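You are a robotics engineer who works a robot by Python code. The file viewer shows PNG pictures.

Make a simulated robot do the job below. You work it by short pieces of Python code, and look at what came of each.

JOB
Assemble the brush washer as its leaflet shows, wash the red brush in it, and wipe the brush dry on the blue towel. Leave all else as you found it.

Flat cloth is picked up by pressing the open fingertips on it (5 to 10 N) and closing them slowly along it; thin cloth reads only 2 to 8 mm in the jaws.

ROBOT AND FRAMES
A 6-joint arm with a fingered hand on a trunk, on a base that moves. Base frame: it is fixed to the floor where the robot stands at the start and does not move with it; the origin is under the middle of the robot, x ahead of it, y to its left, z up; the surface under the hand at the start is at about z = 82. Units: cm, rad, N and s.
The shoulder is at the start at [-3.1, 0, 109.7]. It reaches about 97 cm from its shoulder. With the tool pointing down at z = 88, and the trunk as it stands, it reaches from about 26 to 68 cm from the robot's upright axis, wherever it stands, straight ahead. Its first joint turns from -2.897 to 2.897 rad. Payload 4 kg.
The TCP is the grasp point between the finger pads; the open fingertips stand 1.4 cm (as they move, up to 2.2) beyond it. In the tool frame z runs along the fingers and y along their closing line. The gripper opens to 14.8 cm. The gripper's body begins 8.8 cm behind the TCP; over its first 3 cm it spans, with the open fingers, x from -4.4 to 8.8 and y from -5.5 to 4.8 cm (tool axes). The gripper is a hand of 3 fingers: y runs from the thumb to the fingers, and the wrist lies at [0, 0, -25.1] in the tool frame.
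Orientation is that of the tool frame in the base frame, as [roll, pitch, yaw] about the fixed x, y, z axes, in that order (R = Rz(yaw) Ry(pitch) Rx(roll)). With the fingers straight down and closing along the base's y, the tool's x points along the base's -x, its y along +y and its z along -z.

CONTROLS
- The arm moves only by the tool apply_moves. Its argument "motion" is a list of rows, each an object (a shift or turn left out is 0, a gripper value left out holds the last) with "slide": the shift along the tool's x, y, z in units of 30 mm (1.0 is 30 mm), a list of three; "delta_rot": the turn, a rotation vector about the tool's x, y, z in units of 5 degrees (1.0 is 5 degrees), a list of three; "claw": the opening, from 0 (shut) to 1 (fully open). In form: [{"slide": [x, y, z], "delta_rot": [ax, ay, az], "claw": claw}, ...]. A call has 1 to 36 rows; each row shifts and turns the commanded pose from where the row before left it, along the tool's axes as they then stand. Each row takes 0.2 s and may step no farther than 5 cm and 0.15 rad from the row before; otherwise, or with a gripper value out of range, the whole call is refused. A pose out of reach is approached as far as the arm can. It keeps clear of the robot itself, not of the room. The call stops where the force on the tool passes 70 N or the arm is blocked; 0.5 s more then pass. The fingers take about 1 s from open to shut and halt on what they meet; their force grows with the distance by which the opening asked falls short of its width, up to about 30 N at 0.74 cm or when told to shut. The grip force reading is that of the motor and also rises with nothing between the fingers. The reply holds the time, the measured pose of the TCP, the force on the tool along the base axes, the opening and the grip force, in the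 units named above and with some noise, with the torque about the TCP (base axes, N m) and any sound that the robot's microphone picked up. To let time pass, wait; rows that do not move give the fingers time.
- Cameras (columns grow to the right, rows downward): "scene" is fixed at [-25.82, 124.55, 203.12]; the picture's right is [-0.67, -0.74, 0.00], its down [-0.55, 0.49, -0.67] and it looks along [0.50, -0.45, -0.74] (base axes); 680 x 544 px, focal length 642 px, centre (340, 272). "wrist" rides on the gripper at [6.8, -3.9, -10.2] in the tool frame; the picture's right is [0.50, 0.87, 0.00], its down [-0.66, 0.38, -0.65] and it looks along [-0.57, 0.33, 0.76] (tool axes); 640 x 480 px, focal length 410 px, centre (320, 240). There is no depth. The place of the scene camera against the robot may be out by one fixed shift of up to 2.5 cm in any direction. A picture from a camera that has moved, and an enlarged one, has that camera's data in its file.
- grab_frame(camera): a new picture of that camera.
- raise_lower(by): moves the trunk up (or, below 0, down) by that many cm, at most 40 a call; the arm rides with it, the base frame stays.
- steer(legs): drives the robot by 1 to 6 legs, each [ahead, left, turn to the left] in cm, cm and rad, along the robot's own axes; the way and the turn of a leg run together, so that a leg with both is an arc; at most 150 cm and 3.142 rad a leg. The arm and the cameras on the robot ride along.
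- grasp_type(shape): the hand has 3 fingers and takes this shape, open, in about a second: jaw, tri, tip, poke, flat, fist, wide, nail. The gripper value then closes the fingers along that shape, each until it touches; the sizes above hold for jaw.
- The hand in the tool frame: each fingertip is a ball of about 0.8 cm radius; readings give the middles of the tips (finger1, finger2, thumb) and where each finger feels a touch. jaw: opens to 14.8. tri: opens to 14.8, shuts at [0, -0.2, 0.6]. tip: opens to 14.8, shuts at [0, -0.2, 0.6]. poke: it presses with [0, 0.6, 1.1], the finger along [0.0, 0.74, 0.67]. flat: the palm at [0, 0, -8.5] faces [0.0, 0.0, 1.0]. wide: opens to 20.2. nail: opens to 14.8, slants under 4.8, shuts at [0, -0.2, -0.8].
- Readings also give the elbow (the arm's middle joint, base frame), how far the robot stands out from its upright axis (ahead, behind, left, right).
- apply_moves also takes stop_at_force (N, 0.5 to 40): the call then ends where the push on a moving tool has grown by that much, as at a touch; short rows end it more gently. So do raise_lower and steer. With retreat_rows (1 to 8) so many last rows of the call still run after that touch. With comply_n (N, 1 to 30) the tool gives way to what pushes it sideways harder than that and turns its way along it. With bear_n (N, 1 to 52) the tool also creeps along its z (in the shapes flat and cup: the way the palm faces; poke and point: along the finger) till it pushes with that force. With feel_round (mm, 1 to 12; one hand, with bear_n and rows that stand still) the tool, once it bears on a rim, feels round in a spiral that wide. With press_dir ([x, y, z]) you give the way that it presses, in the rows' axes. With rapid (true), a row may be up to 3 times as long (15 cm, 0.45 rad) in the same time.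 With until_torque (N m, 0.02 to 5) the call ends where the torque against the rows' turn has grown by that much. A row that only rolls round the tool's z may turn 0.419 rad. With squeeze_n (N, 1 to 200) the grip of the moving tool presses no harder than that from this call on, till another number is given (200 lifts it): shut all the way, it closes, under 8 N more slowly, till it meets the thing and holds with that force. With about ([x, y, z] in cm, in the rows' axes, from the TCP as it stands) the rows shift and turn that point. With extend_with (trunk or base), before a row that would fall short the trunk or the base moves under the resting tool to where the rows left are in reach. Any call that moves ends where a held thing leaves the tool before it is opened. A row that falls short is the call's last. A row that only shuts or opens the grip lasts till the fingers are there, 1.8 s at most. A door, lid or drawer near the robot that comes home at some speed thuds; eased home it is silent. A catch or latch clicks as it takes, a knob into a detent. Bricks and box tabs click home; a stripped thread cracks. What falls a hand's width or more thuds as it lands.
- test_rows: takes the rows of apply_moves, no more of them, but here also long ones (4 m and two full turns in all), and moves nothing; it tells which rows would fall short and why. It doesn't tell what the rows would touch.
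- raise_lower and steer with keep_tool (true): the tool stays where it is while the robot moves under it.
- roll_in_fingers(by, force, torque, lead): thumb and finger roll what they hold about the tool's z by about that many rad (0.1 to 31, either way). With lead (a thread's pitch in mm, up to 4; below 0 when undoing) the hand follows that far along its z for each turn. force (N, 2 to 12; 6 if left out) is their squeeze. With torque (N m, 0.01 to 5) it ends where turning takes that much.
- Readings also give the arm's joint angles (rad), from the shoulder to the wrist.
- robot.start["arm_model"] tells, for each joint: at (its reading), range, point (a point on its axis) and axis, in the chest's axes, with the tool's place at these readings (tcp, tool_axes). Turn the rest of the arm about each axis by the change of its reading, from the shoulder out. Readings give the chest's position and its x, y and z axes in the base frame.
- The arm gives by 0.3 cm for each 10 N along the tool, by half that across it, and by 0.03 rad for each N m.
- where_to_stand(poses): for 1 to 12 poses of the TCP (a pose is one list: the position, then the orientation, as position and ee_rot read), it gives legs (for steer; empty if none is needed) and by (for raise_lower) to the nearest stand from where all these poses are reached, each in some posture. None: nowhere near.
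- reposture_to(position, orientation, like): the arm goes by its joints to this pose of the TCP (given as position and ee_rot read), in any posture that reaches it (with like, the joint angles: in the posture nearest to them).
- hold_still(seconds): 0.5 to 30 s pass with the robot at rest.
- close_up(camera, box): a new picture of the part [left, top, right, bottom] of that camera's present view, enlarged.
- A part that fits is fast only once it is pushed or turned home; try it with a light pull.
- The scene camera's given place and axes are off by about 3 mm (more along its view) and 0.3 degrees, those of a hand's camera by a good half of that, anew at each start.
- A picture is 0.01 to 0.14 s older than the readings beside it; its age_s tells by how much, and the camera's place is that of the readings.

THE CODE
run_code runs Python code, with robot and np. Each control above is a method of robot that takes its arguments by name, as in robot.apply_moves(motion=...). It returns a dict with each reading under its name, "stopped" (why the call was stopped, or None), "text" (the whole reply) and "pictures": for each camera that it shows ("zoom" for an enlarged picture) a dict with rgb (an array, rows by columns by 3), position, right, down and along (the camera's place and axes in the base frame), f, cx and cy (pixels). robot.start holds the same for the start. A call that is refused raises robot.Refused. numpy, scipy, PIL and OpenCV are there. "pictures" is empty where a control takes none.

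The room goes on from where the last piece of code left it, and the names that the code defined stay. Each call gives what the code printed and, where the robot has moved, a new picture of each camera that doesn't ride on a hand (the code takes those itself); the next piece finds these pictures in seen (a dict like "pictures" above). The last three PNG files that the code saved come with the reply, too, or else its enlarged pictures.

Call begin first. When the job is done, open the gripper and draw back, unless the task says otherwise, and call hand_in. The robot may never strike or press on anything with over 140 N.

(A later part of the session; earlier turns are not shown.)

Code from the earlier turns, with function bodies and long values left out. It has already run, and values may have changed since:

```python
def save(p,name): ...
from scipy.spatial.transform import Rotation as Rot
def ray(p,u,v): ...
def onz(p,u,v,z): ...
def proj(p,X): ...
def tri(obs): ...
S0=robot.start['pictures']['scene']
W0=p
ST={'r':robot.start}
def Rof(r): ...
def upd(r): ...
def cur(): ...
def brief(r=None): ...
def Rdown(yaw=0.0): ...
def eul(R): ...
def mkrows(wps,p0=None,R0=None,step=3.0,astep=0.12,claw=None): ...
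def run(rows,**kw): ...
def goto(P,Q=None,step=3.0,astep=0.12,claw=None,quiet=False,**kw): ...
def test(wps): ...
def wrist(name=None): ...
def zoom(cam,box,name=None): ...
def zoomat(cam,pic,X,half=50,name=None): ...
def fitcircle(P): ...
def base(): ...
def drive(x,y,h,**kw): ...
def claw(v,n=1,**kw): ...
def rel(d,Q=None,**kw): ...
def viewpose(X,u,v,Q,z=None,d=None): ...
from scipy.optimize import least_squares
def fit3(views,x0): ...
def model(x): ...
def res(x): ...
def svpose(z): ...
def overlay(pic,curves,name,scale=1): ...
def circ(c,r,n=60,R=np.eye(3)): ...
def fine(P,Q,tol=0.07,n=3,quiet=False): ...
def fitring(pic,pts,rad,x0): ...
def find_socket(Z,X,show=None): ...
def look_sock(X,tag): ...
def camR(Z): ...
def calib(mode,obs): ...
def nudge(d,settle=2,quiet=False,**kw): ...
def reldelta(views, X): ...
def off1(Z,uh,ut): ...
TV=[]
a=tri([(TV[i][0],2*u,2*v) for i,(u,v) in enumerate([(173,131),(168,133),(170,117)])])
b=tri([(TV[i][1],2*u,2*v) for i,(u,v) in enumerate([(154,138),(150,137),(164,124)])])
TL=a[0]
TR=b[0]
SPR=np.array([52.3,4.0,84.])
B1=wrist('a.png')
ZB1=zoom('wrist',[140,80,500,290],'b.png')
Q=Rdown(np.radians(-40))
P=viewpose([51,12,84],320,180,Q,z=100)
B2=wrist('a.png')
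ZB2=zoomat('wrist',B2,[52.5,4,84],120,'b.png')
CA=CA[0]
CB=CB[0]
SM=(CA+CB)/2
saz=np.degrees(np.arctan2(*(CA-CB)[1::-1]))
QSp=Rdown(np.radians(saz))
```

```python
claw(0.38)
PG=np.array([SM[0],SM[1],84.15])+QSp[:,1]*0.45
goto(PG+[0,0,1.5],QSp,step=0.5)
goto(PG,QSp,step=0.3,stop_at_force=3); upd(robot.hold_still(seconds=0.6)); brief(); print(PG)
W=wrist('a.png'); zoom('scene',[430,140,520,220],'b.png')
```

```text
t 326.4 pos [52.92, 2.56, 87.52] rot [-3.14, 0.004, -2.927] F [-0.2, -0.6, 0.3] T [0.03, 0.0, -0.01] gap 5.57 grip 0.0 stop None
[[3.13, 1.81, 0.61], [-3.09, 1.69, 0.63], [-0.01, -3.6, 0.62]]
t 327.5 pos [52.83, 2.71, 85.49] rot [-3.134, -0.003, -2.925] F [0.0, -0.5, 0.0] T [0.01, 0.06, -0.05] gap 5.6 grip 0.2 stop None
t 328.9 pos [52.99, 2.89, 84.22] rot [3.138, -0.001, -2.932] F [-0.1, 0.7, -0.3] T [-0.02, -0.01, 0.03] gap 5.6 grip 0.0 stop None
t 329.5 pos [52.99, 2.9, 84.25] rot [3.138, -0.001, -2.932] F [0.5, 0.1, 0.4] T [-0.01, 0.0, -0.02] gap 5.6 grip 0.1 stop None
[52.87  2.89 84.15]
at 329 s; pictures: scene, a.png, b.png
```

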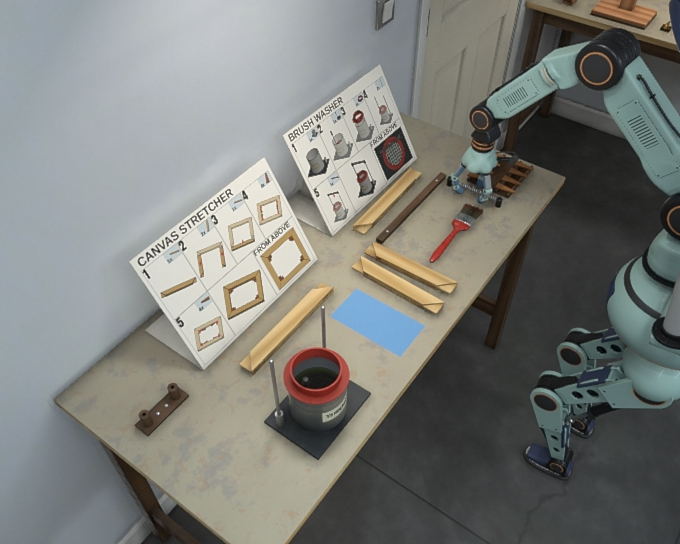

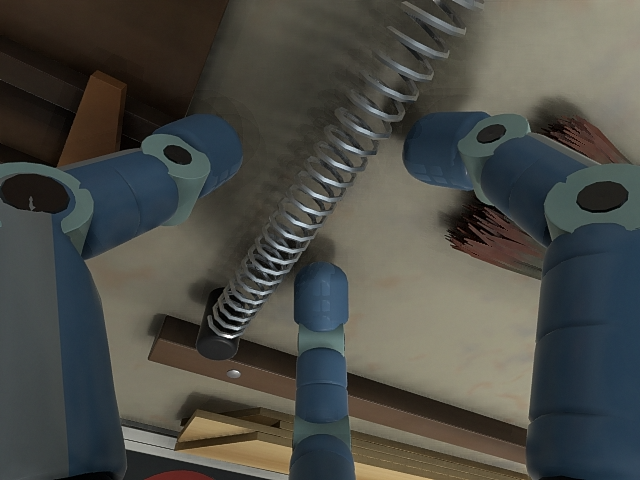

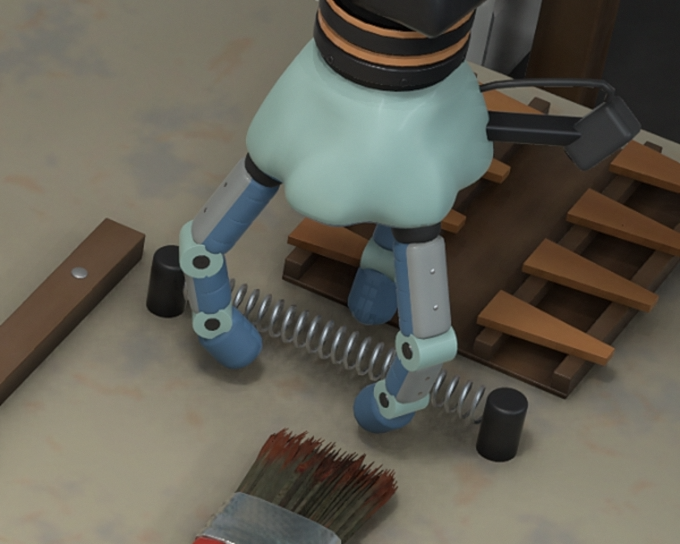

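```python
n=np.array([-np.sin(np.radians(saz)),np.cos(np.radians(saz)),0])
for z in (83.2,83.5,83.8):
    print(z,[round(float((onz(W,u,v,z)-SM)@n),2) for u,v in [(340,160),(290,228),(392,85)]],round(float((onz(ZB1,312,162,z)-SM)@n),2), 'cap',onz(W,217,347,84.47))
nudge([0,0,-0.12])
r=claw(0.0,squeeze_n=6); r=upd(robot.hold_still(seconds=1.0)); print(r['text'])
wrist('a.png'); zoom('scene',[430,140,520,220],'b.png')
```

```text
83.2 [0.3, 0.19, 0.32] 0.26 cap [60.76  4.17 84.47]
83.5 [0.2, 0.09, 0.21] 0.11 cap [60.76  4.17 84.47]
83.8 [0.09, -0.01, 0.11] -0.05 cap [60.76  4.17 84.47]
t 330.1 pos [52.9, 2.91, 83.91] rot [3.138, -0.001, -2.932] F [-0.1, 0.3, 0.3] T [-0.02, 0.03, 0.02] gap 5.6 grip 0.0 stop None
t 332.0 pos [52.91, 2.91, 83.91] rot [3.138, -0.001, -2.932] F [-0.7, 0.1, -0.8] T [0.0, 0.0, 0.01] gap 1.85 grip 0.1 stop None
[[1.2, 0.86, 0.66], [-1.4, 0.93, 0.57], [0.02, -2.13, 0.69]]
time_s: 333.0
position: [52.91, 2.91, 83.91]
ee_rot: [3.138, -0.001, -2.932]
contact_force: [0.1, -0.1, -0.3]
mean force: [0.15, -0.09, -0.11]
torque: [-0.03, 0.02, -0.01]
finger_gap: 1.48
grip_force: 5.6
shape: jaw
fingertips: [[0.83, 0.4, 0.25], [-0.41, 0.27, 0.37], [0.02, -1.44, 0.44]]
touch: [-, -, [0.08, -1.28, -0.48]]
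joint angles: [0.105, 0.62, 0.0, 1.695, 0.031, 0.674, -1.702]
elbow: [28.54, 1.1, 133.78]
trunk travel left (down, up): [-24.9, 6.8]
robot x, y, heading: [3.14, -1.91, 0.208]
stands out: [55.2, 29.3, 36.7, 26.0]
chest position: [-3.09, -3.1, 110.16]
chest axes: [[0.967, 0.2022, -0.155], [-0.2047, 0.9788, 0.0], [0.1517, 0.0317, 0.9879]]
at 333 s; pictures: scene, a.png, b.png
```

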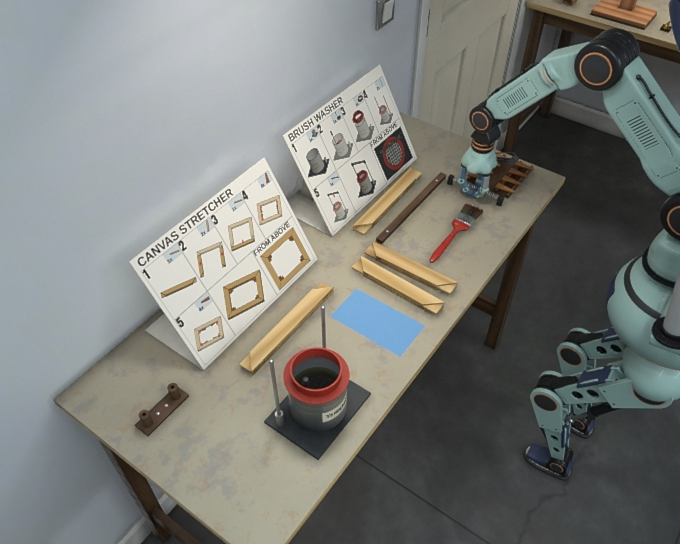

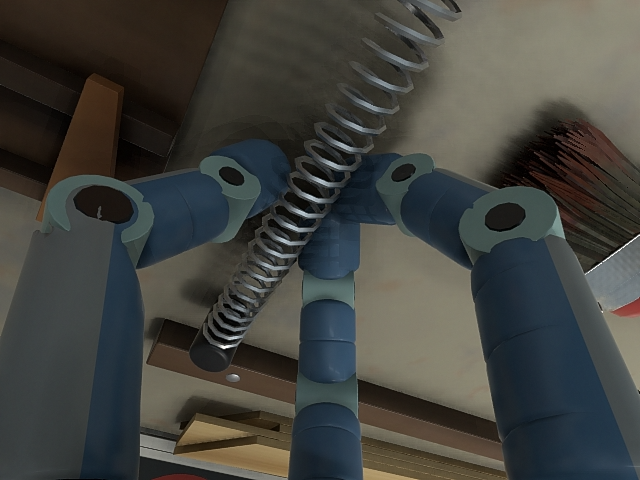

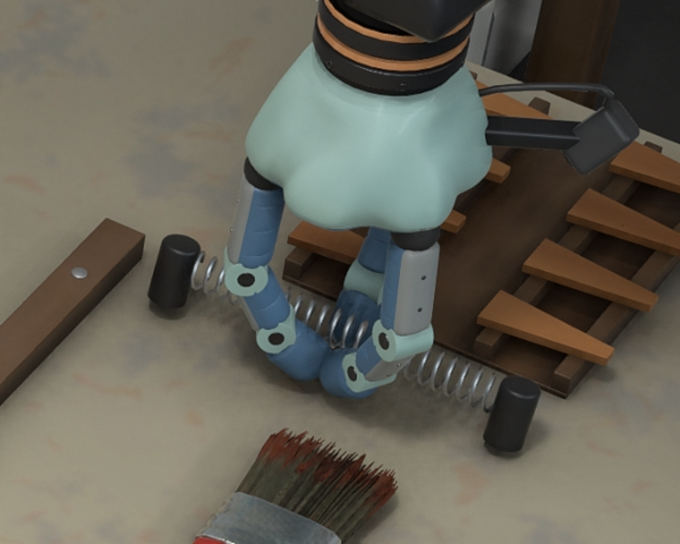

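```python
Wt=wrist(); Zt=zoom('wrist',[150,270,290,375],'a.png'); St=zoom('scene',[440,165,512,215],'b.png')
print(proj(St,[CA,CB,CA-[0,0,2.45],CB-[0,0,2.45]]))
print(onz(Wt,211,358,84.8),onz(Wt,211,358,85.2))
for z in (84,84.5,85): print(z,[round(float((onz(Wt,u,v,z)-SM)@n),2) for u,v in [(330,160),(283,232),(385,80)]])
```

```text
[[103.08 147.85]
 [572.13 347.39]
 [ 92.92 209.96]
 [556.91 409.64]]
[60.95  4.11 84.8 ] [60.37  3.84 85.2 ]
84 [-0.27, -0.24, -0.23]
84.5 [-0.43, -0.4, -0.39]
85 [-0.58, -0.55, -0.55]
at 333 s; pictures: a.png, b.png
```

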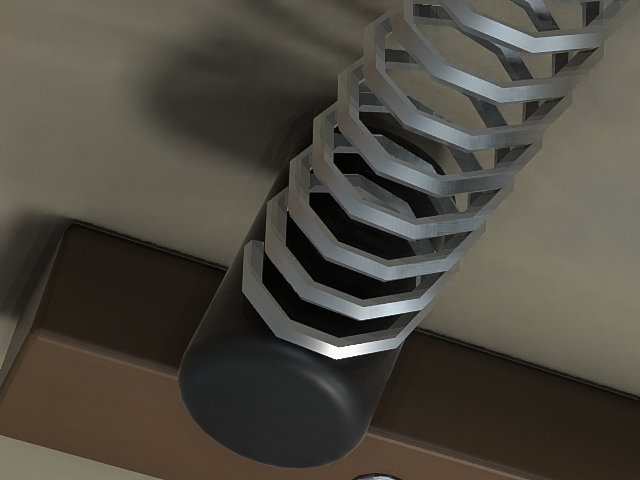

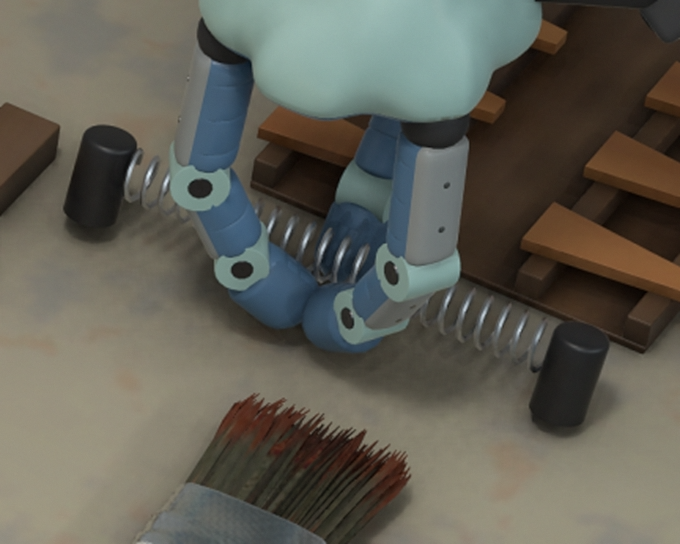

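```python
r=rel([0,0,-0.3],step=0.1,stop_at_force=2)
r=upd(robot.apply_moves(motion=[{'claw':float(c)} for c in np.arange(0.08,0.39,0.03)])); brief()
upd(robot.hold_still(seconds=1.0))
W=wrist('a.png'); St=zoom('scene',[440,165,512,215],'b.png')
```

```text
t 334.0 pos [53.01, 2.8, 83.8] rot [3.138, -0.001, -2.932] F [-0.9, 0.3, 0.2] T [0.0, 0.02, -0.01] gap 1.27 grip 6.0 stop None
t 338.6 pos [53.01, 2.79, 83.83] rot [3.138, -0.001, -2.932] F [0.3, 1.1, -0.4] T [-0.01, -0.01, -0.02] gap 5.44 grip 0.0 stop None
at 340 s; pictures: scene, a.png, b.png
```

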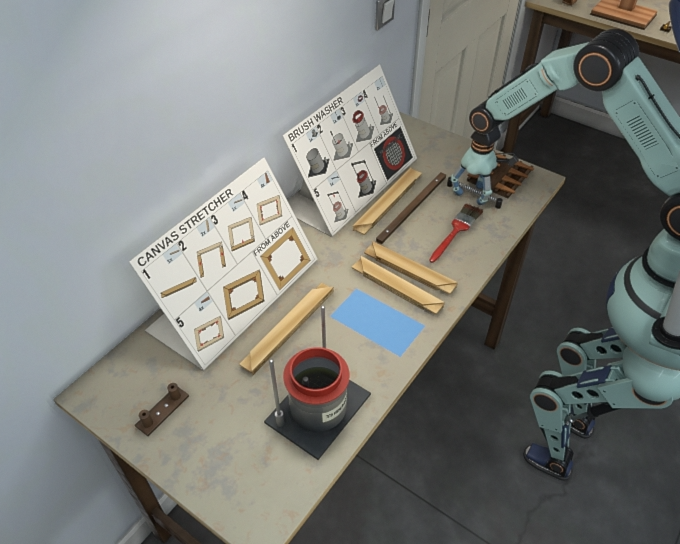

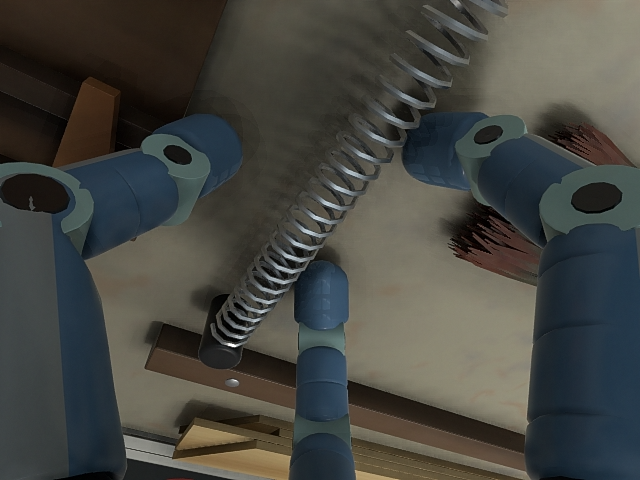

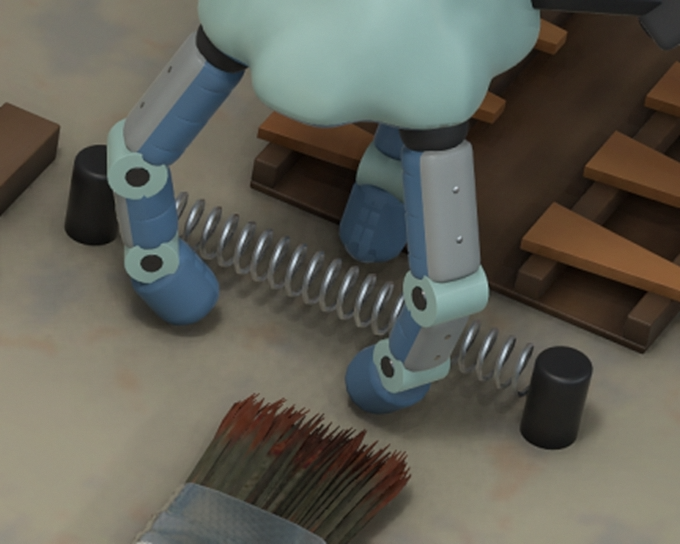

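```python
p,R=cur()
pts=np.array([onz(W,u,v,83.7) for u,v in [(258,290),(297,232),(345,170),(400,103),(462,25)]]); print((pts-p)@R); print(R.T@(onz(W,220,357,84.47)-p))
claw(0.42)
nudge([0,0,0.55])
upd(robot.hold_still(seconds=0.5)); W=wrist(); p,R=cur()
def line(a,b,n=40): return np.linspace(a,b,n)
A0=pts[0];dirn=(pts[0]-pts[-1]);dirn/=np.linalg.norm(dirn)
overlay(W,[line(pts[0]+dirn*3,pts[-1]-dirn*2)]+[circ(pts[2]+dirn*s,0.78,24,np.array([np.cross([0,0,1],dirn),[0,0,1],dirn]).T) for s in (-2,0,3)],'a.png',scale=2)
```

```text
[[-3.97 -0.01  0.13]
 [-0.77 -0.07  0.13]
 [ 1.98  0.04  0.13]
 [ 4.37  0.21  0.14]
 [ 6.54  0.32  0.14]]
[-7.61  0.04 -0.65]
t 340.2 pos [53.01, 2.79, 83.83] rot [3.138, -0.001, -2.932] F [-0.5, -0.5, -0.6] T [0.02, 0.02, -0.02] gap 6.07 grip 0.1 stop None
[[3.39, 2.0, 0.61], [-3.44, 1.89, 0.56], [0.0, -3.85, 0.58]]
t 341.1 pos [52.98, 2.86, 84.39] rot [3.138, -0.001, -2.932] F [0.0, -0.4, 0.8] T [-0.01, 0.03, -0.01] gap 6.09 grip 0.1 stop None
at 342 s; pictures: scene, a.png
```

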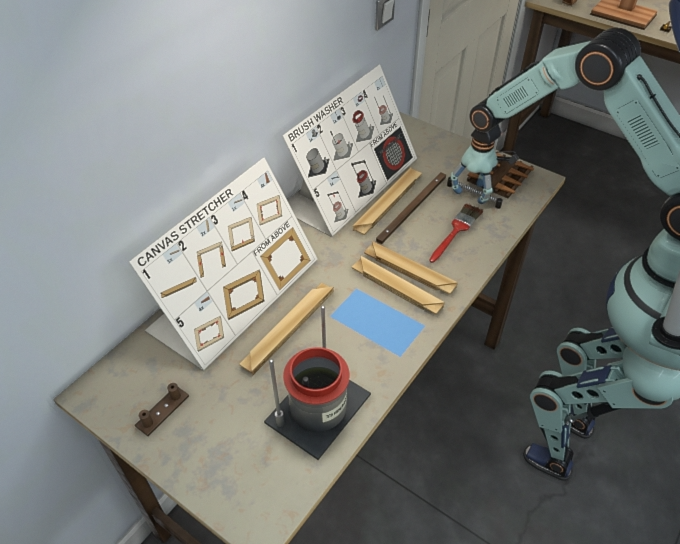

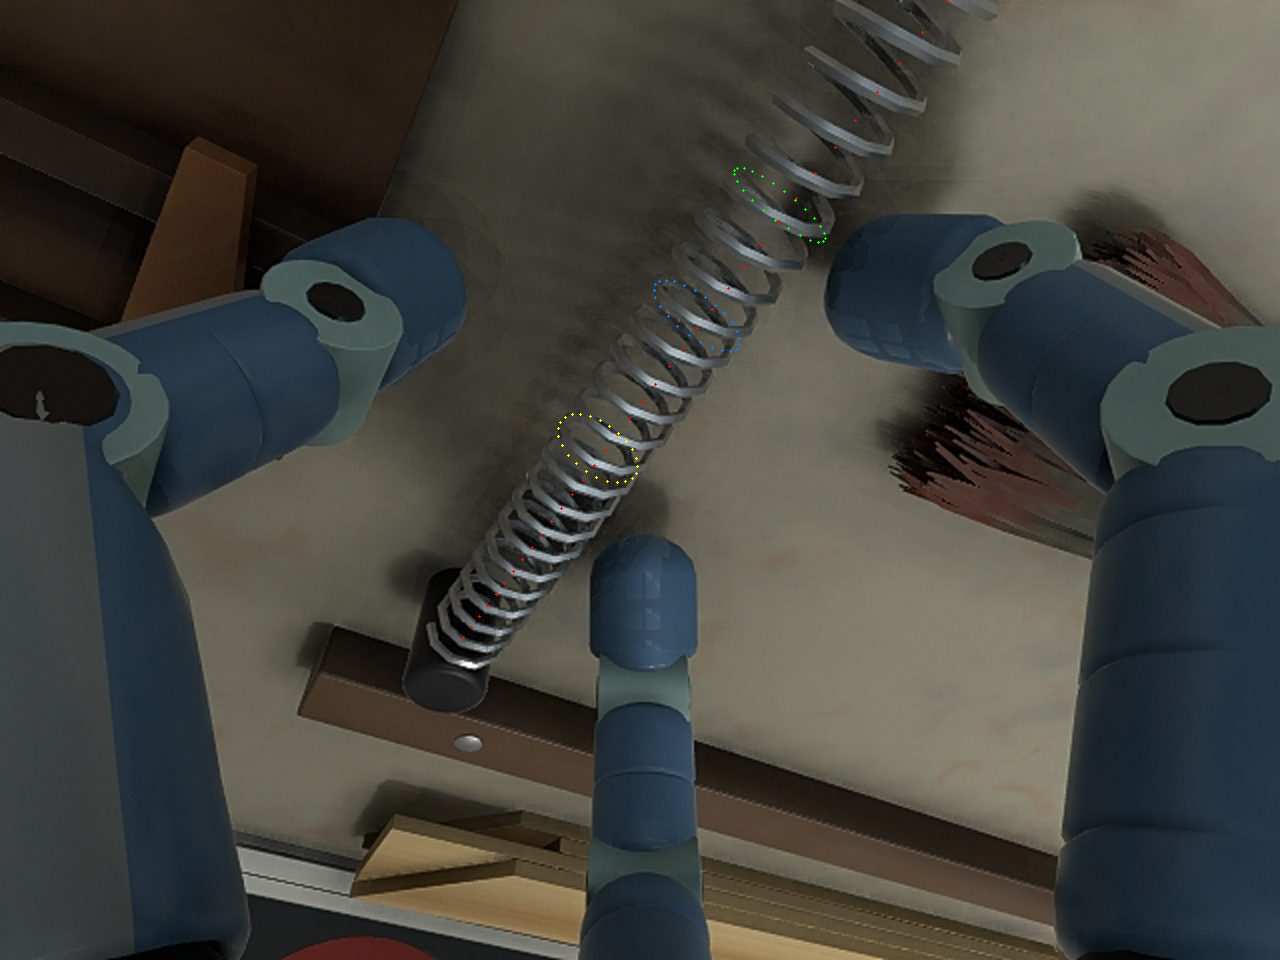

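```python
p,R=cur()
Qn=R@Rot.from_euler('z',0.022).as_matrix(); Qn=Rdown(np.arctan2(-Qn[1,0],-Qn[0,0]))
goto(p+R@np.array([0.15,0.55,0]),Qn,step=0.2,astep=0.01)
claw(0.28); claw(0.2); upd(robot.hold_still(seconds=1.0)); brief(); print(ST['r']['fingertips'])
W=wrist('a.png'); zoom('wrist',[220,110,440,290],'b.png'); zoom('scene',[440,165,512,215],'c.png')
p,R=cur(); print((pts-p)@R)
```

```text
t 342.5 pos [52.73, 3.5, 84.27] rot [3.138, 0.0, -2.955] F [0.4, -0.7, 0.5] T [0.01, 0.0, 0.02] gap 6.09 grip 0.0 stop None
t 343.7 pos [52.74, 3.48, 84.27] rot [3.138, 0.0, -2.955] F [-0.3, 0.4, 0.5] T [0.03, 0.0, -0.01] gap 4.14 grip 0.1 stop None
[[2.43, 1.54, 0.64], [-2.51, 1.42, 0.63], [0.04, -2.85, 0.58]]
t 344.6 pos [52.73, 3.48, 84.27] rot [3.138, 0.0, -2.955] F [0.5, -1.2, -0.5] T [-0.02, 0.02, 0.0] gap 3.08 grip 0.1 stop None
[[1.64, 1.01, 0.39], [-1.56, 0.96, 0.38], [0.01, -2.1, 0.45]]
t 345.6 pos [52.74, 3.48, 84.27] rot [3.138, 0.0, -2.955] F [-1.2, 0.4, -0.7] T [-0.02, -0.01, 0.01] gap 3.04 grip 0.0 stop None
[[2.02, 1.04, 0.54], [-2.06, 1.23, 0.67], [0.03, -2.34, 0.55]]
[[-4.1  -0.65  0.57]
 [-0.91 -0.78  0.57]
 [ 1.84 -0.73  0.57]
 [ 4.24 -0.62  0.57]
 [ 6.41 -0.56  0.57]]
at 346 s; pictures: scene, a.png, b.png, c.png
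```

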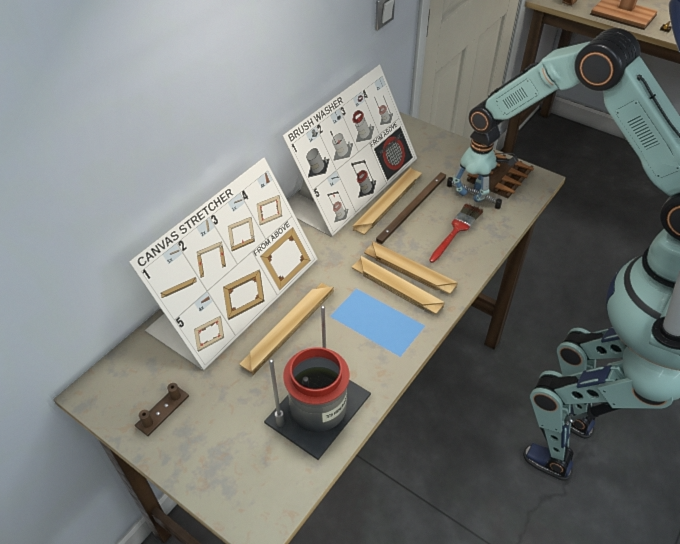

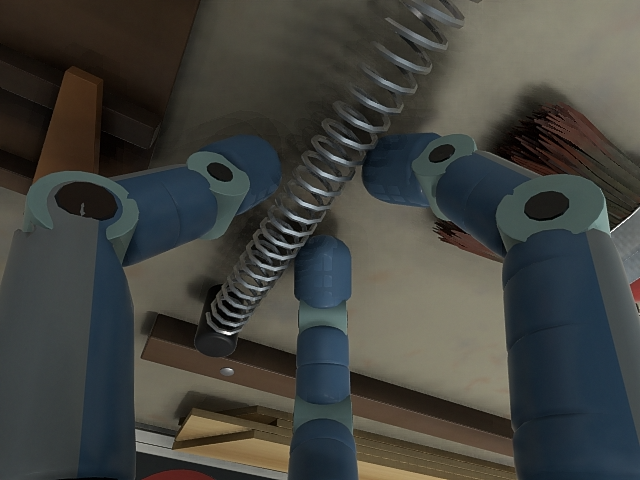

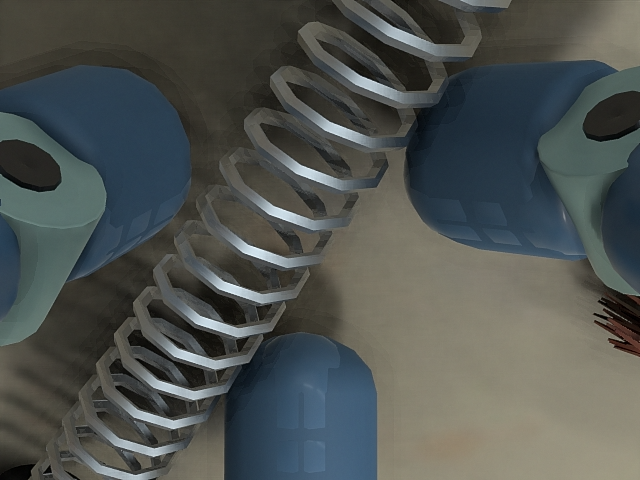

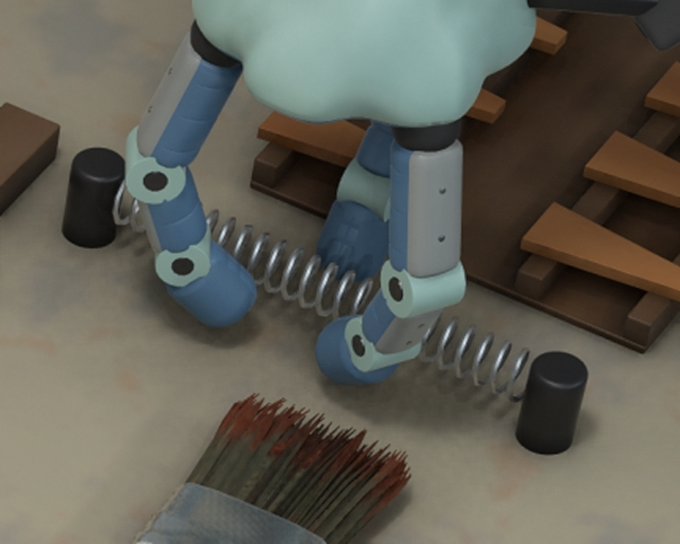

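```python
nudge([0,0,0.12])
r=claw(0.0,squeeze_n=10); r=upd(robot.hold_still(seconds=1.0)); brief(); print(r['fingertips'],r.get('touch'),r['mean force'])
W=wrist('a.png'); zoom('scene',[440,165,512,215],'b.png')
```

```text
t 346.3 pos [52.8, 3.55, 84.48] rot [3.138, 0.0, -2.955] F [-0.7, -0.1, 0.3] T [-0.01, -0.01, -0.02] gap 3.04 grip 0.0 stop None
t 347.2 pos [52.8, 3.56, 84.49] rot [3.138, 0.0, -2.955] F [0.1, 0.1, 0.2] T [0.0, -0.04, 0.0] gap 2.05 grip 6.6 stop None
[[1.59, 0.94, 0.58], [-1.16, 0.84, 0.71], [0.03, -2.34, 0.55]]
t 348.2 pos [52.8, 3.55, 84.46] rot [3.138, 0.0, -2.955] F [0.2, 0.3, 1.0] T [0.02, 0.0, -0.03] gap 2.11 grip 10.1 stop None
[[0.7, 0.66, 0.27], [-0.62, 0.69, 0.31], [0.06, -2.02, 0.48]] [[0.64, 0.15, 0.26], [-0.52, 0.23, 0.26], [0.02, -1.52, 0.52]] [-0.18, -0.01, 0.19]
at 348 s; pictures: scene, a.png, b.png
```

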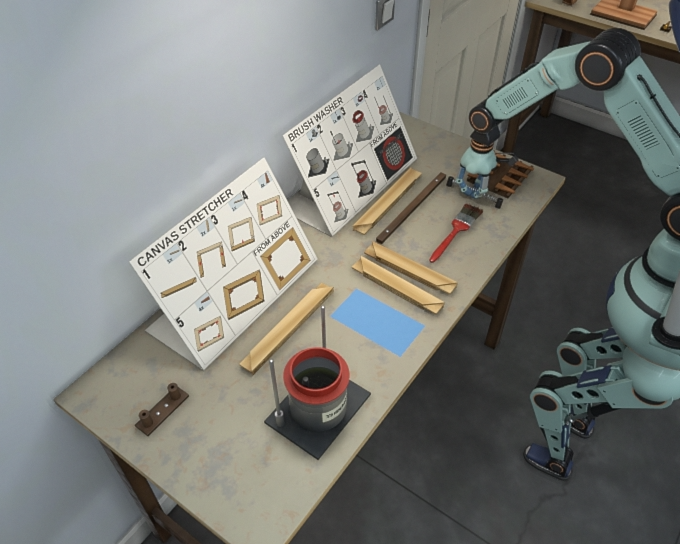

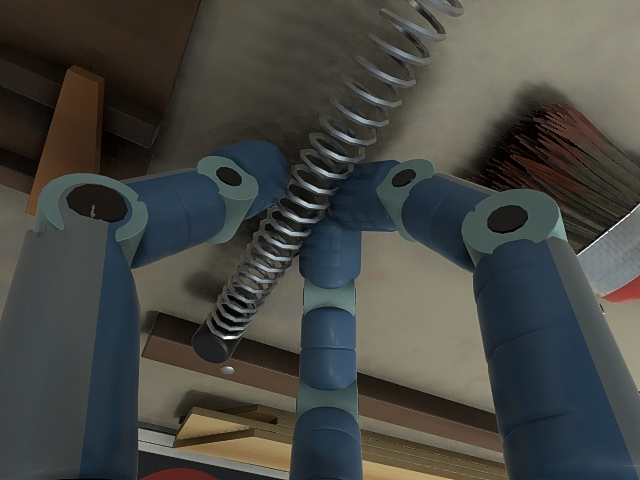

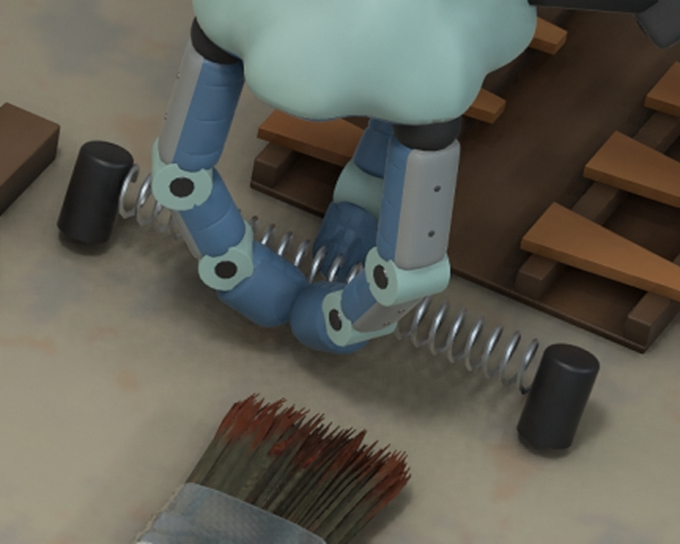

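```python
r=rel([0,0,3],step=0.6); r=upd(robot.hold_still(seconds=1.5)); brief(); print(r['fingertips'],r.get('touch'),r['mean force'])
Za=zoom('wrist',[150,270,290,375],'a.png')
r=upd(robot.hold_still(seconds=4)); print(r['fingertips'],r.get('touch'),r['mean force'])
Zb=zoom('wrist',[150,270,290,375],'b.png'); Sb=zoom('scene',[440,155,520,215],'c.png')
```

```text
t 349.7 pos [52.79, 3.42, 87.34] rot [3.138, 0.0, -2.955] F [1.1, -0.8, -0.7] T [0.01, -0.01, -0.05] gap 2.02 grip 9.5 stop None
t 351.2 pos [52.78, 3.42, 87.29] rot [3.138, 0.0, -2.955] F [-0.1, 0.5, -0.4] T [-0.01, 0.0, 0.0] gap 2.05 grip 9.8 stop None
[[0.9, 0.49, 0.23], [-0.69, 0.6, 0.24], [-0.08, -2.07, 0.5]] [[0.69, 0.03, 0.24], [-0.55, 0.09, 0.29], [0.05, -1.62, 0.53]] [-0.07, 0.14, -0.38]
[[0.86, 0.49, 0.29], [-0.69, 0.6, 0.24], [-0.08, -2.07, 0.5]] [[0.86, 0.0, 0.34], [-0.63, 0.08, 0.36], [0.02, -1.61, 0.64]] [-0.14, -0.06, -0.47]
at 355 s; pictures: scene, a.png, b.png, c.png
```

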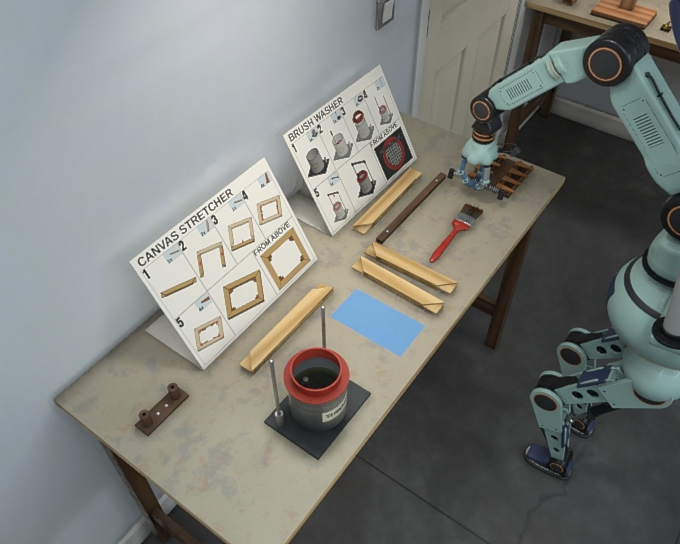

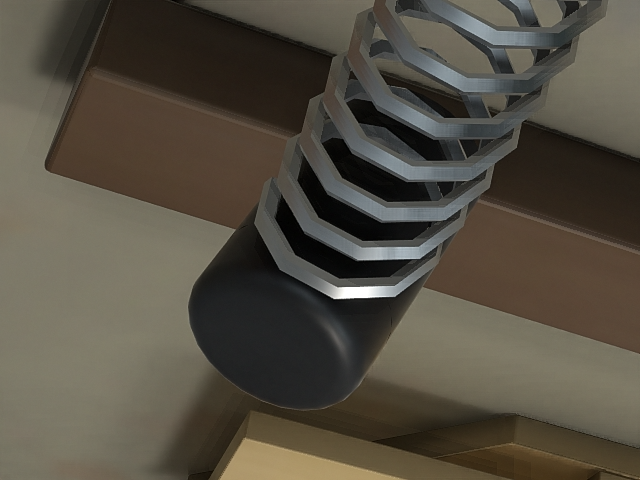

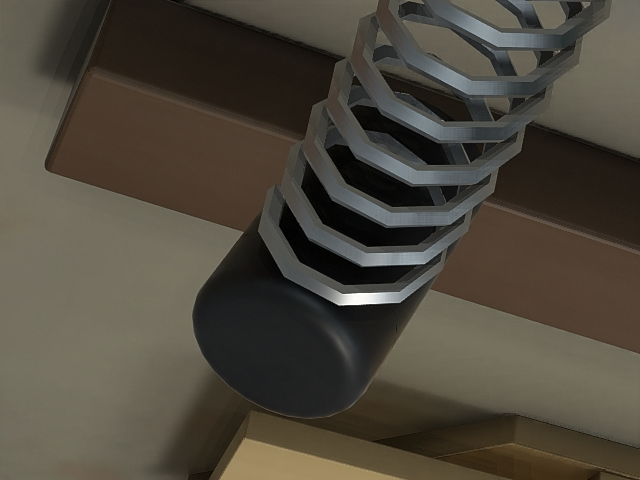

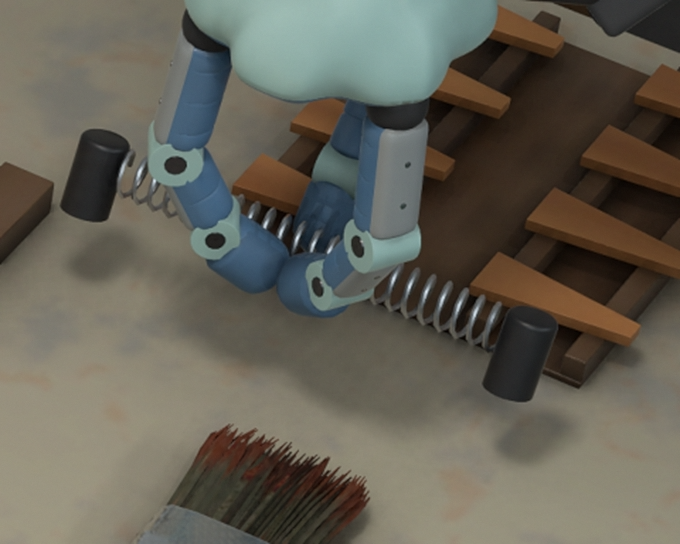

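```python
goto([50,4,100],None,step=2); goto([41,6,114],Rdown(np.radians(0)),step=2,astep=0.08)
drive(-10.5,58,0.216)
SV=[]
for i,yaw in enumerate([-32,-77.5,-122]):
    goto([31,84,114],Rdown(np.radians(yaw)),step=2,astep=0.08); upd(robot.hold_still(seconds=0.8))
    p,R=cur(); Z=zoomat('scene',S0,p-[0,0,0.5],48,'abc'[i]+'.png'); SV.append((Z,p,R,zoom('wrist',[150,270,290,375])))
print(ST['r']['fingertips'],ST['r'].get('touch'))
```

```text
t 357.0 pos [50.09, 4.04, 100.26] rot [3.138, 0.002, -2.955] F [0.7, 0.7, -0.3] T [0.0, -0.01, -0.02] gap 2.04 grip 9.9 stop None
t 359.3 pos [40.95, 6.01, 114.12] rot [3.139, 0.0, 3.138] F [-0.3, -0.1, -0.4] T [-0.03, 0.0, 0.02] gap 2.04 grip 10.0 stop None
t 364.9 pos [27.43, 65.64, 114.12] rot [3.139, -0.001, 3.136] F [-0.8, 0.2, -0.4] T [-0.01, 0.0, 0.03] gap 2.04 grip 10.2 stop None
base [-10.3, 57.74, 0.204]
t 367.4 pos [31.03, 83.97, 114.0] rot [-3.14, 0.002, 2.588] F [-0.7, -0.4, -0.5] T [-0.02, -0.03, 0.01] gap 2.04 grip 9.7 stop None
t 370.6 pos [30.98, 83.95, 113.96] rot [-3.138, -0.004, 1.784] F [1.4, -0.4, 0.0] T [0.01, 0.0, 0.02] gap 2.04 grip 10.0 stop None
t 373.8 pos [30.97, 83.98, 113.95] rot [3.141, 0.007, 1.012] F [-0.3, 0.0, 0.1] T [0.01, 0.01, -0.04] gap 2.04 grip 9.9 stop None
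[[0.86, 0.49, 0.29], [-0.69, 0.6, 0.24], [-0.08, -2.07, 0.5]] [[0.74, -0.03, 0.33], [-0.66, 0.08, 0.49], [0.03, -1.67, 0.54]]
at 375 s; pictures: scene, a.png, b.png, c.png
```

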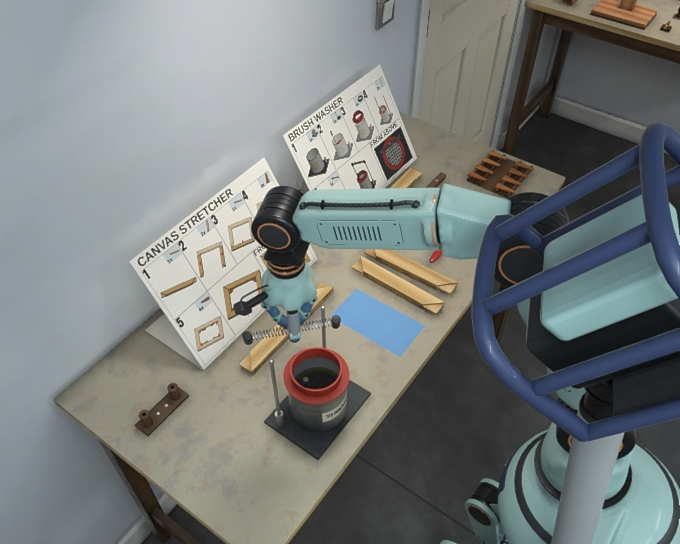

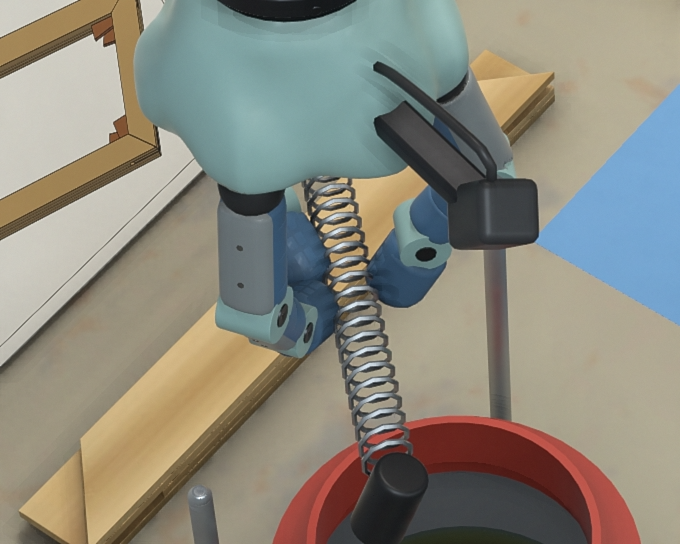

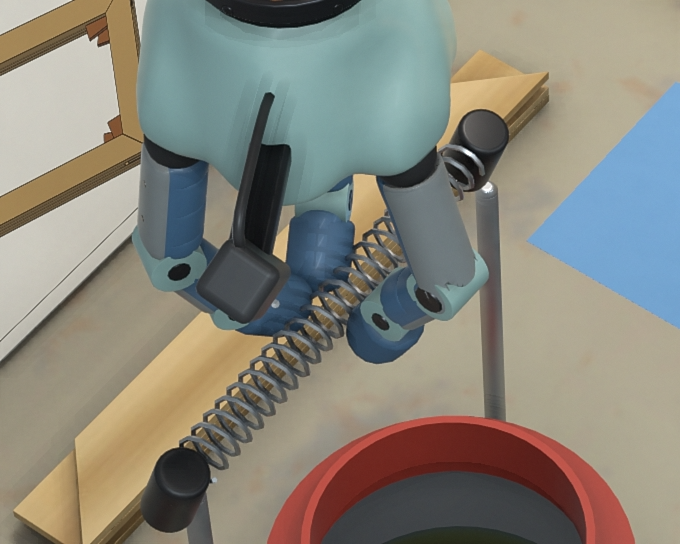

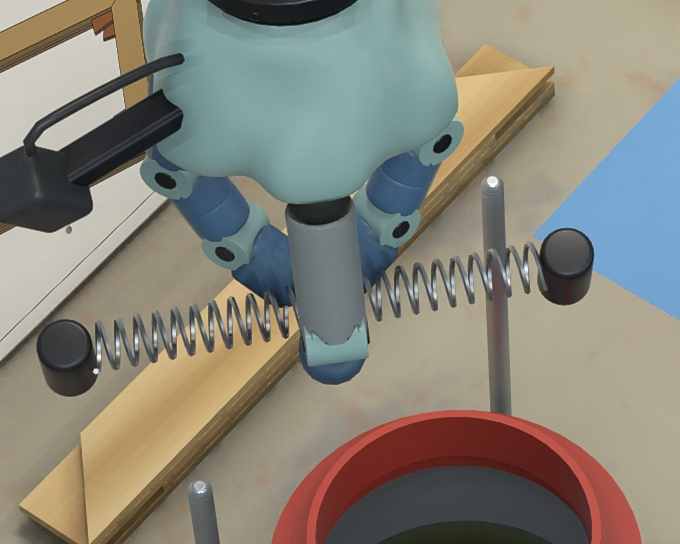

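```python
HALF=7.85; CH=2.45
def cappts(x):
    Rm=Rot.from_rotvec(x[3:6]).as_matrix()  # tool frame; z is down the cap
    top=[x[:3]+Rm@np.array([s*HALF,0,-0.8]) for s in (1,-1)]
    bot=[x[:3]+Rm@np.array([s*HALF,0,CH-0.8]) for s in (1,-1)]
    return top,bot,Rm
dat=[(0,'t',0,(403,477)),(0,'b',0,(376,525)),(1,'t',0,(184,473)),(1,'b',0,(167,507)),(1,'t',1,(483,133)),(1,'b',1,(468,168)),(2,'t',0,(64,344)),(2,'b',0,(70,370)),(2,'t',1,(568,251)),(2,'b',1,(567,281))]
def res(x):
    top,bot,Rm=cappts(x); out=[]
    for i,k,j,uv in dat:
        Z,p,R,_=SV[i]; X=p+R@(top if k=='t' else bot)[j]+x[6:9]; out+=list((proj(Z,X)-uv)/2)
    Z,p,R,Zw=SV[2]
    out+=list((proj(Zw,p+R@top[1])-np.array([275,357]))/10)
    out+=list((proj(Z,TL+x[6:9])-np.array([200,486]))/3)+list((proj(Z,TR+x[6:9])-np.array([492,183]))/3)
    return np.r_[out,x[6:9]/1.0]
s=least_squares(res,np.r_[0,-0.8,0.4,0,0,0,0,0,0]); xs=s.x; print(xs[:3],np.degrees(xs[3:6]),xs[6:],s.fun)
def capcurves(x,p,R,sh=np.zeros(3)):
    top,bot,Rm=cappts(x); return [circ(p+R@c+sh,0.8,24,R@Rm) for c in top+bot]
for i,nm in ((0,'a.png'),(2,'b.png')):
    Z,p,R,Zw=SV[i]; overlay(Z,capcurves(xs,p,R,xs[6:9]),nm)
overlay(Zw,capcurves(xs,p,R),'c.png')
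```

```text
[ 0.27 -0.83  0.39] [-18.38  -0.3   -2.28] [ 0.18  0.6  -0.51] [-0.83  0.69  1.39  0.77 -0.44 -0.1   1.31 -1.05  1.32 -0.52 -0.02 -0.24
 -0.05 -0.01  0.22 -0.55  0.04  0.91 -1.15 -0.96  0.9  -0.64 -1.52  1.39
 -1.31  0.12  0.18  0.6  -0.51]
at 375 s; pictures: a.png, b.png, c.png
```

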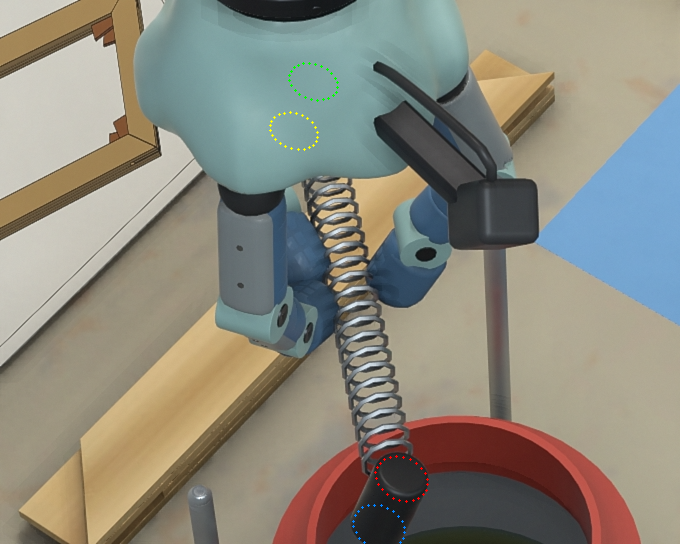

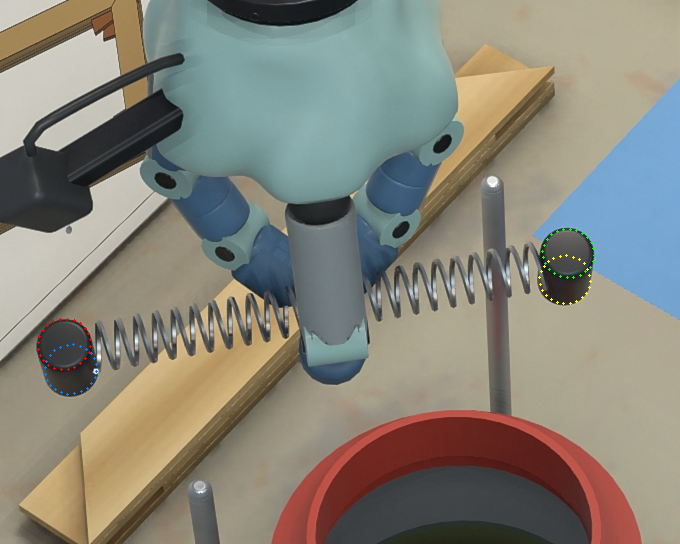

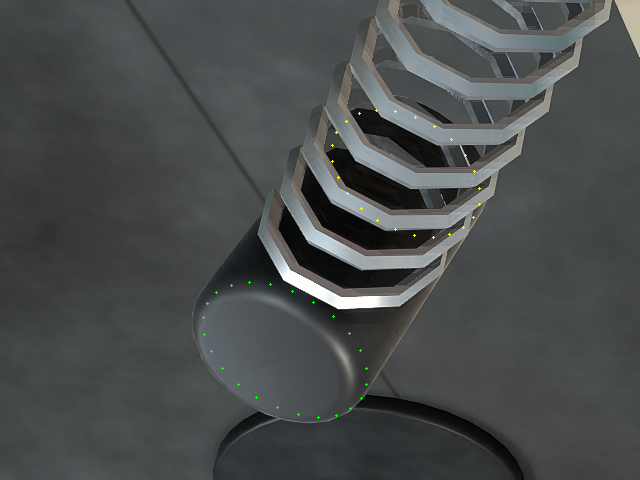

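```python
def springpose(C,yaw,x):
    top,bot,Rm=cappts(x); Q=Rdown(np.radians(yaw))@Rm.T
    return np.array(C)-Q@((bot[0]+bot[1])/2),Q
TM=(TL+TR)/2
P,Q=springpose([31,84,113],-32,xs); test([(P,Q)])
goto(P,Q,step=2,astep=0.08); upd(robot.hold_still(seconds=0.8))
p,R=cur(); Z=zoomat('scene',S0,p+R@cappts(xs)[1][0]+xs[6:9],26); overlay(Z,capcurves(xs,p,R,xs[6:9]),'a.png'); save(Z,'b.png'); ZA=(Z,p,R)
```

```text
every row is in reach
fingertips at the last pose, as now bent (base frame): [[31.2, 85.5, 114.3], [32.4, 84.7, 114.3], [30.5, 82.9, 114.8]]
t 379.1 pos [31.75, 84.68, 114.78] rot [-2.819, 0.003, 2.545] F [0.6, 0.5, -0.3] T [-0.01, -0.02, 0.0] gap 2.02 grip 10.2 stop None
at 380 s; pictures: scene, a.png, b.png
```

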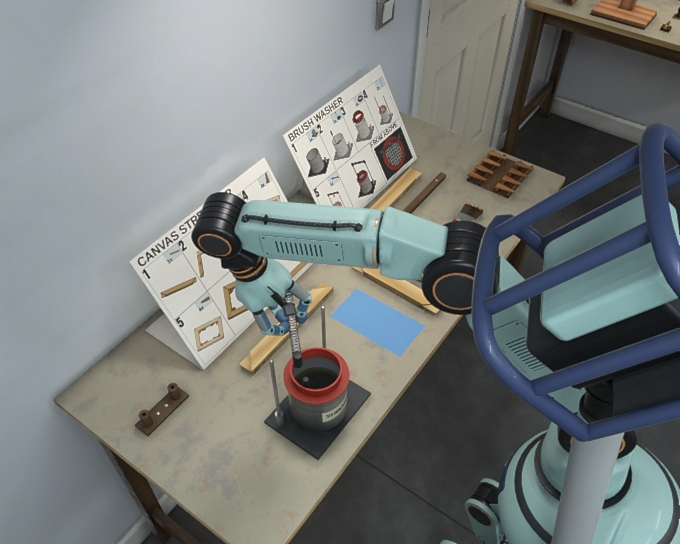

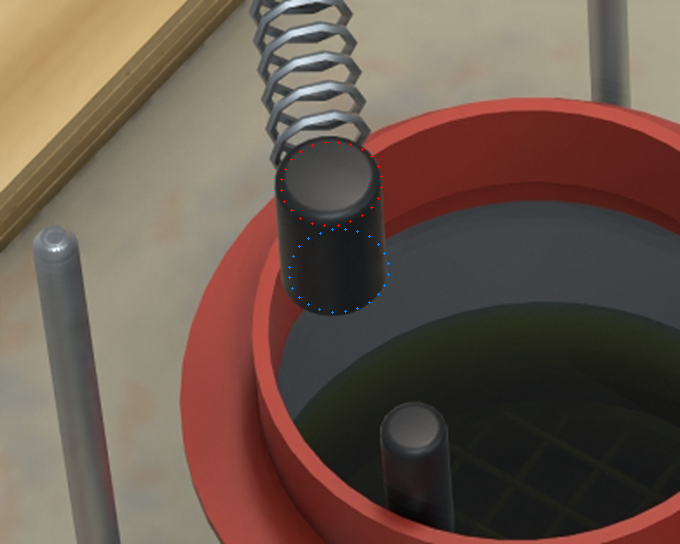

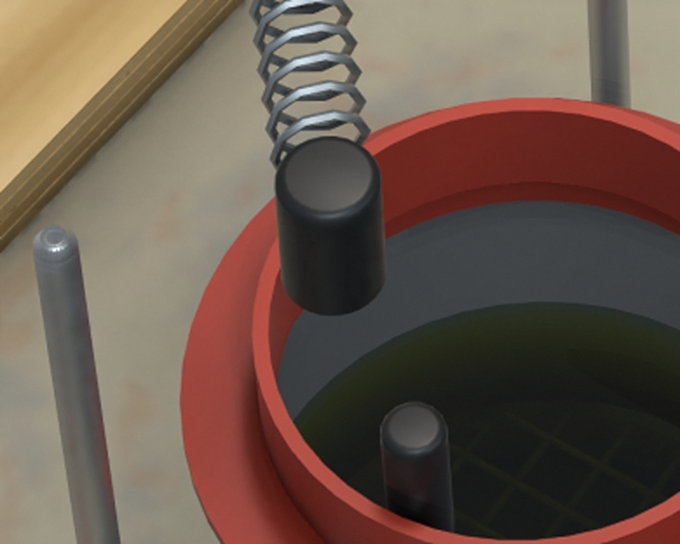

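```python
xs[3]=np.radians(-19.5)
def capcurves(x,p,R,sh=np.zeros(3)):
    top,bot,Rm=cappts(x); return [circ(p+R@c+sh,0.85,30,R@Rm) for c in top+bot]
P,Q=springpose([TM[0],TM[1],111],-77.5,xs); test([(P,Q)])
goto(P,Q,step=2,astep=0.08)
P,Q=springpose([TM[0],TM[1],106.8],-77.5,xs); goto(P,Q,step=0.7); upd(robot.hold_still(seconds=0.8)); print(P,eul(Q)); brief()
def spview():
    p,R=cur(); sh=xs[6:9]
    ZL=zoomat('scene',S0,TL+sh+[0,0,0.8],22); ZR=zoomat('scene',S0,TR+sh+[0,0,0.8],22); W=wrist(); Zw=zoomat('wrist',W,TR+[0,0,1.0],60)
    overlay(ZL,capcurves(xs,p,R,sh)+[circ(TL+sh,0.2,12)],'a.png'); overlay(ZR,capcurves(xs,p,R,sh)+[circ(TR+sh,0.2,12)],'b.png'); overlay(Zw,capcurves(xs,p,R)+[circ(TR,0.2,12)],'c.png')
    top,bot,Rm=cappts(xs); print('model offs',p+R@bot[0]-TL,p+R@bot[1]-TR)
    return ZL,ZR,Zw
ZL,ZR,Zw=spview()
```

```text
every row is in reach
fingertips at the last pose, as now bent (base frame): [[35.0, 82.0, 112.2], [35.3, 80.5, 112.2], [32.6, 80.7, 112.8]]
t 382.2 pos [34.81, 81.04, 112.65] rot [-2.803, 0.003, 1.748] F [-0.4, 0.6, -0.5] T [0.01, 0.04, 0.0] gap 2.02 grip 10.2 stop None
t 383.7 pos [34.8, 81.02, 108.51] rot [-2.803, 0.003, 1.749] F [0.5, 0.5, -0.3] T [0.01, 0.04, 0.03] gap 2.03 grip 9.9 stop None
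[ 34.81  81.09 108.54] [-2.801239038150766, 0.0015493161019766166, 1.7491148404521846]
t 384.5 pos [34.63, 81.12, 108.56] rot [-2.801, -0.003, 1.75] F [-0.9, -0.2, 0.6] T [0.01, -0.03, 0.0] gap 2.03 grip 10.4 stop None
model offs [-0.19  0.    1.05] [-0.18  0.07  1.09]
at 385 s; pictures: scene, a.png, b.png, c.png
```

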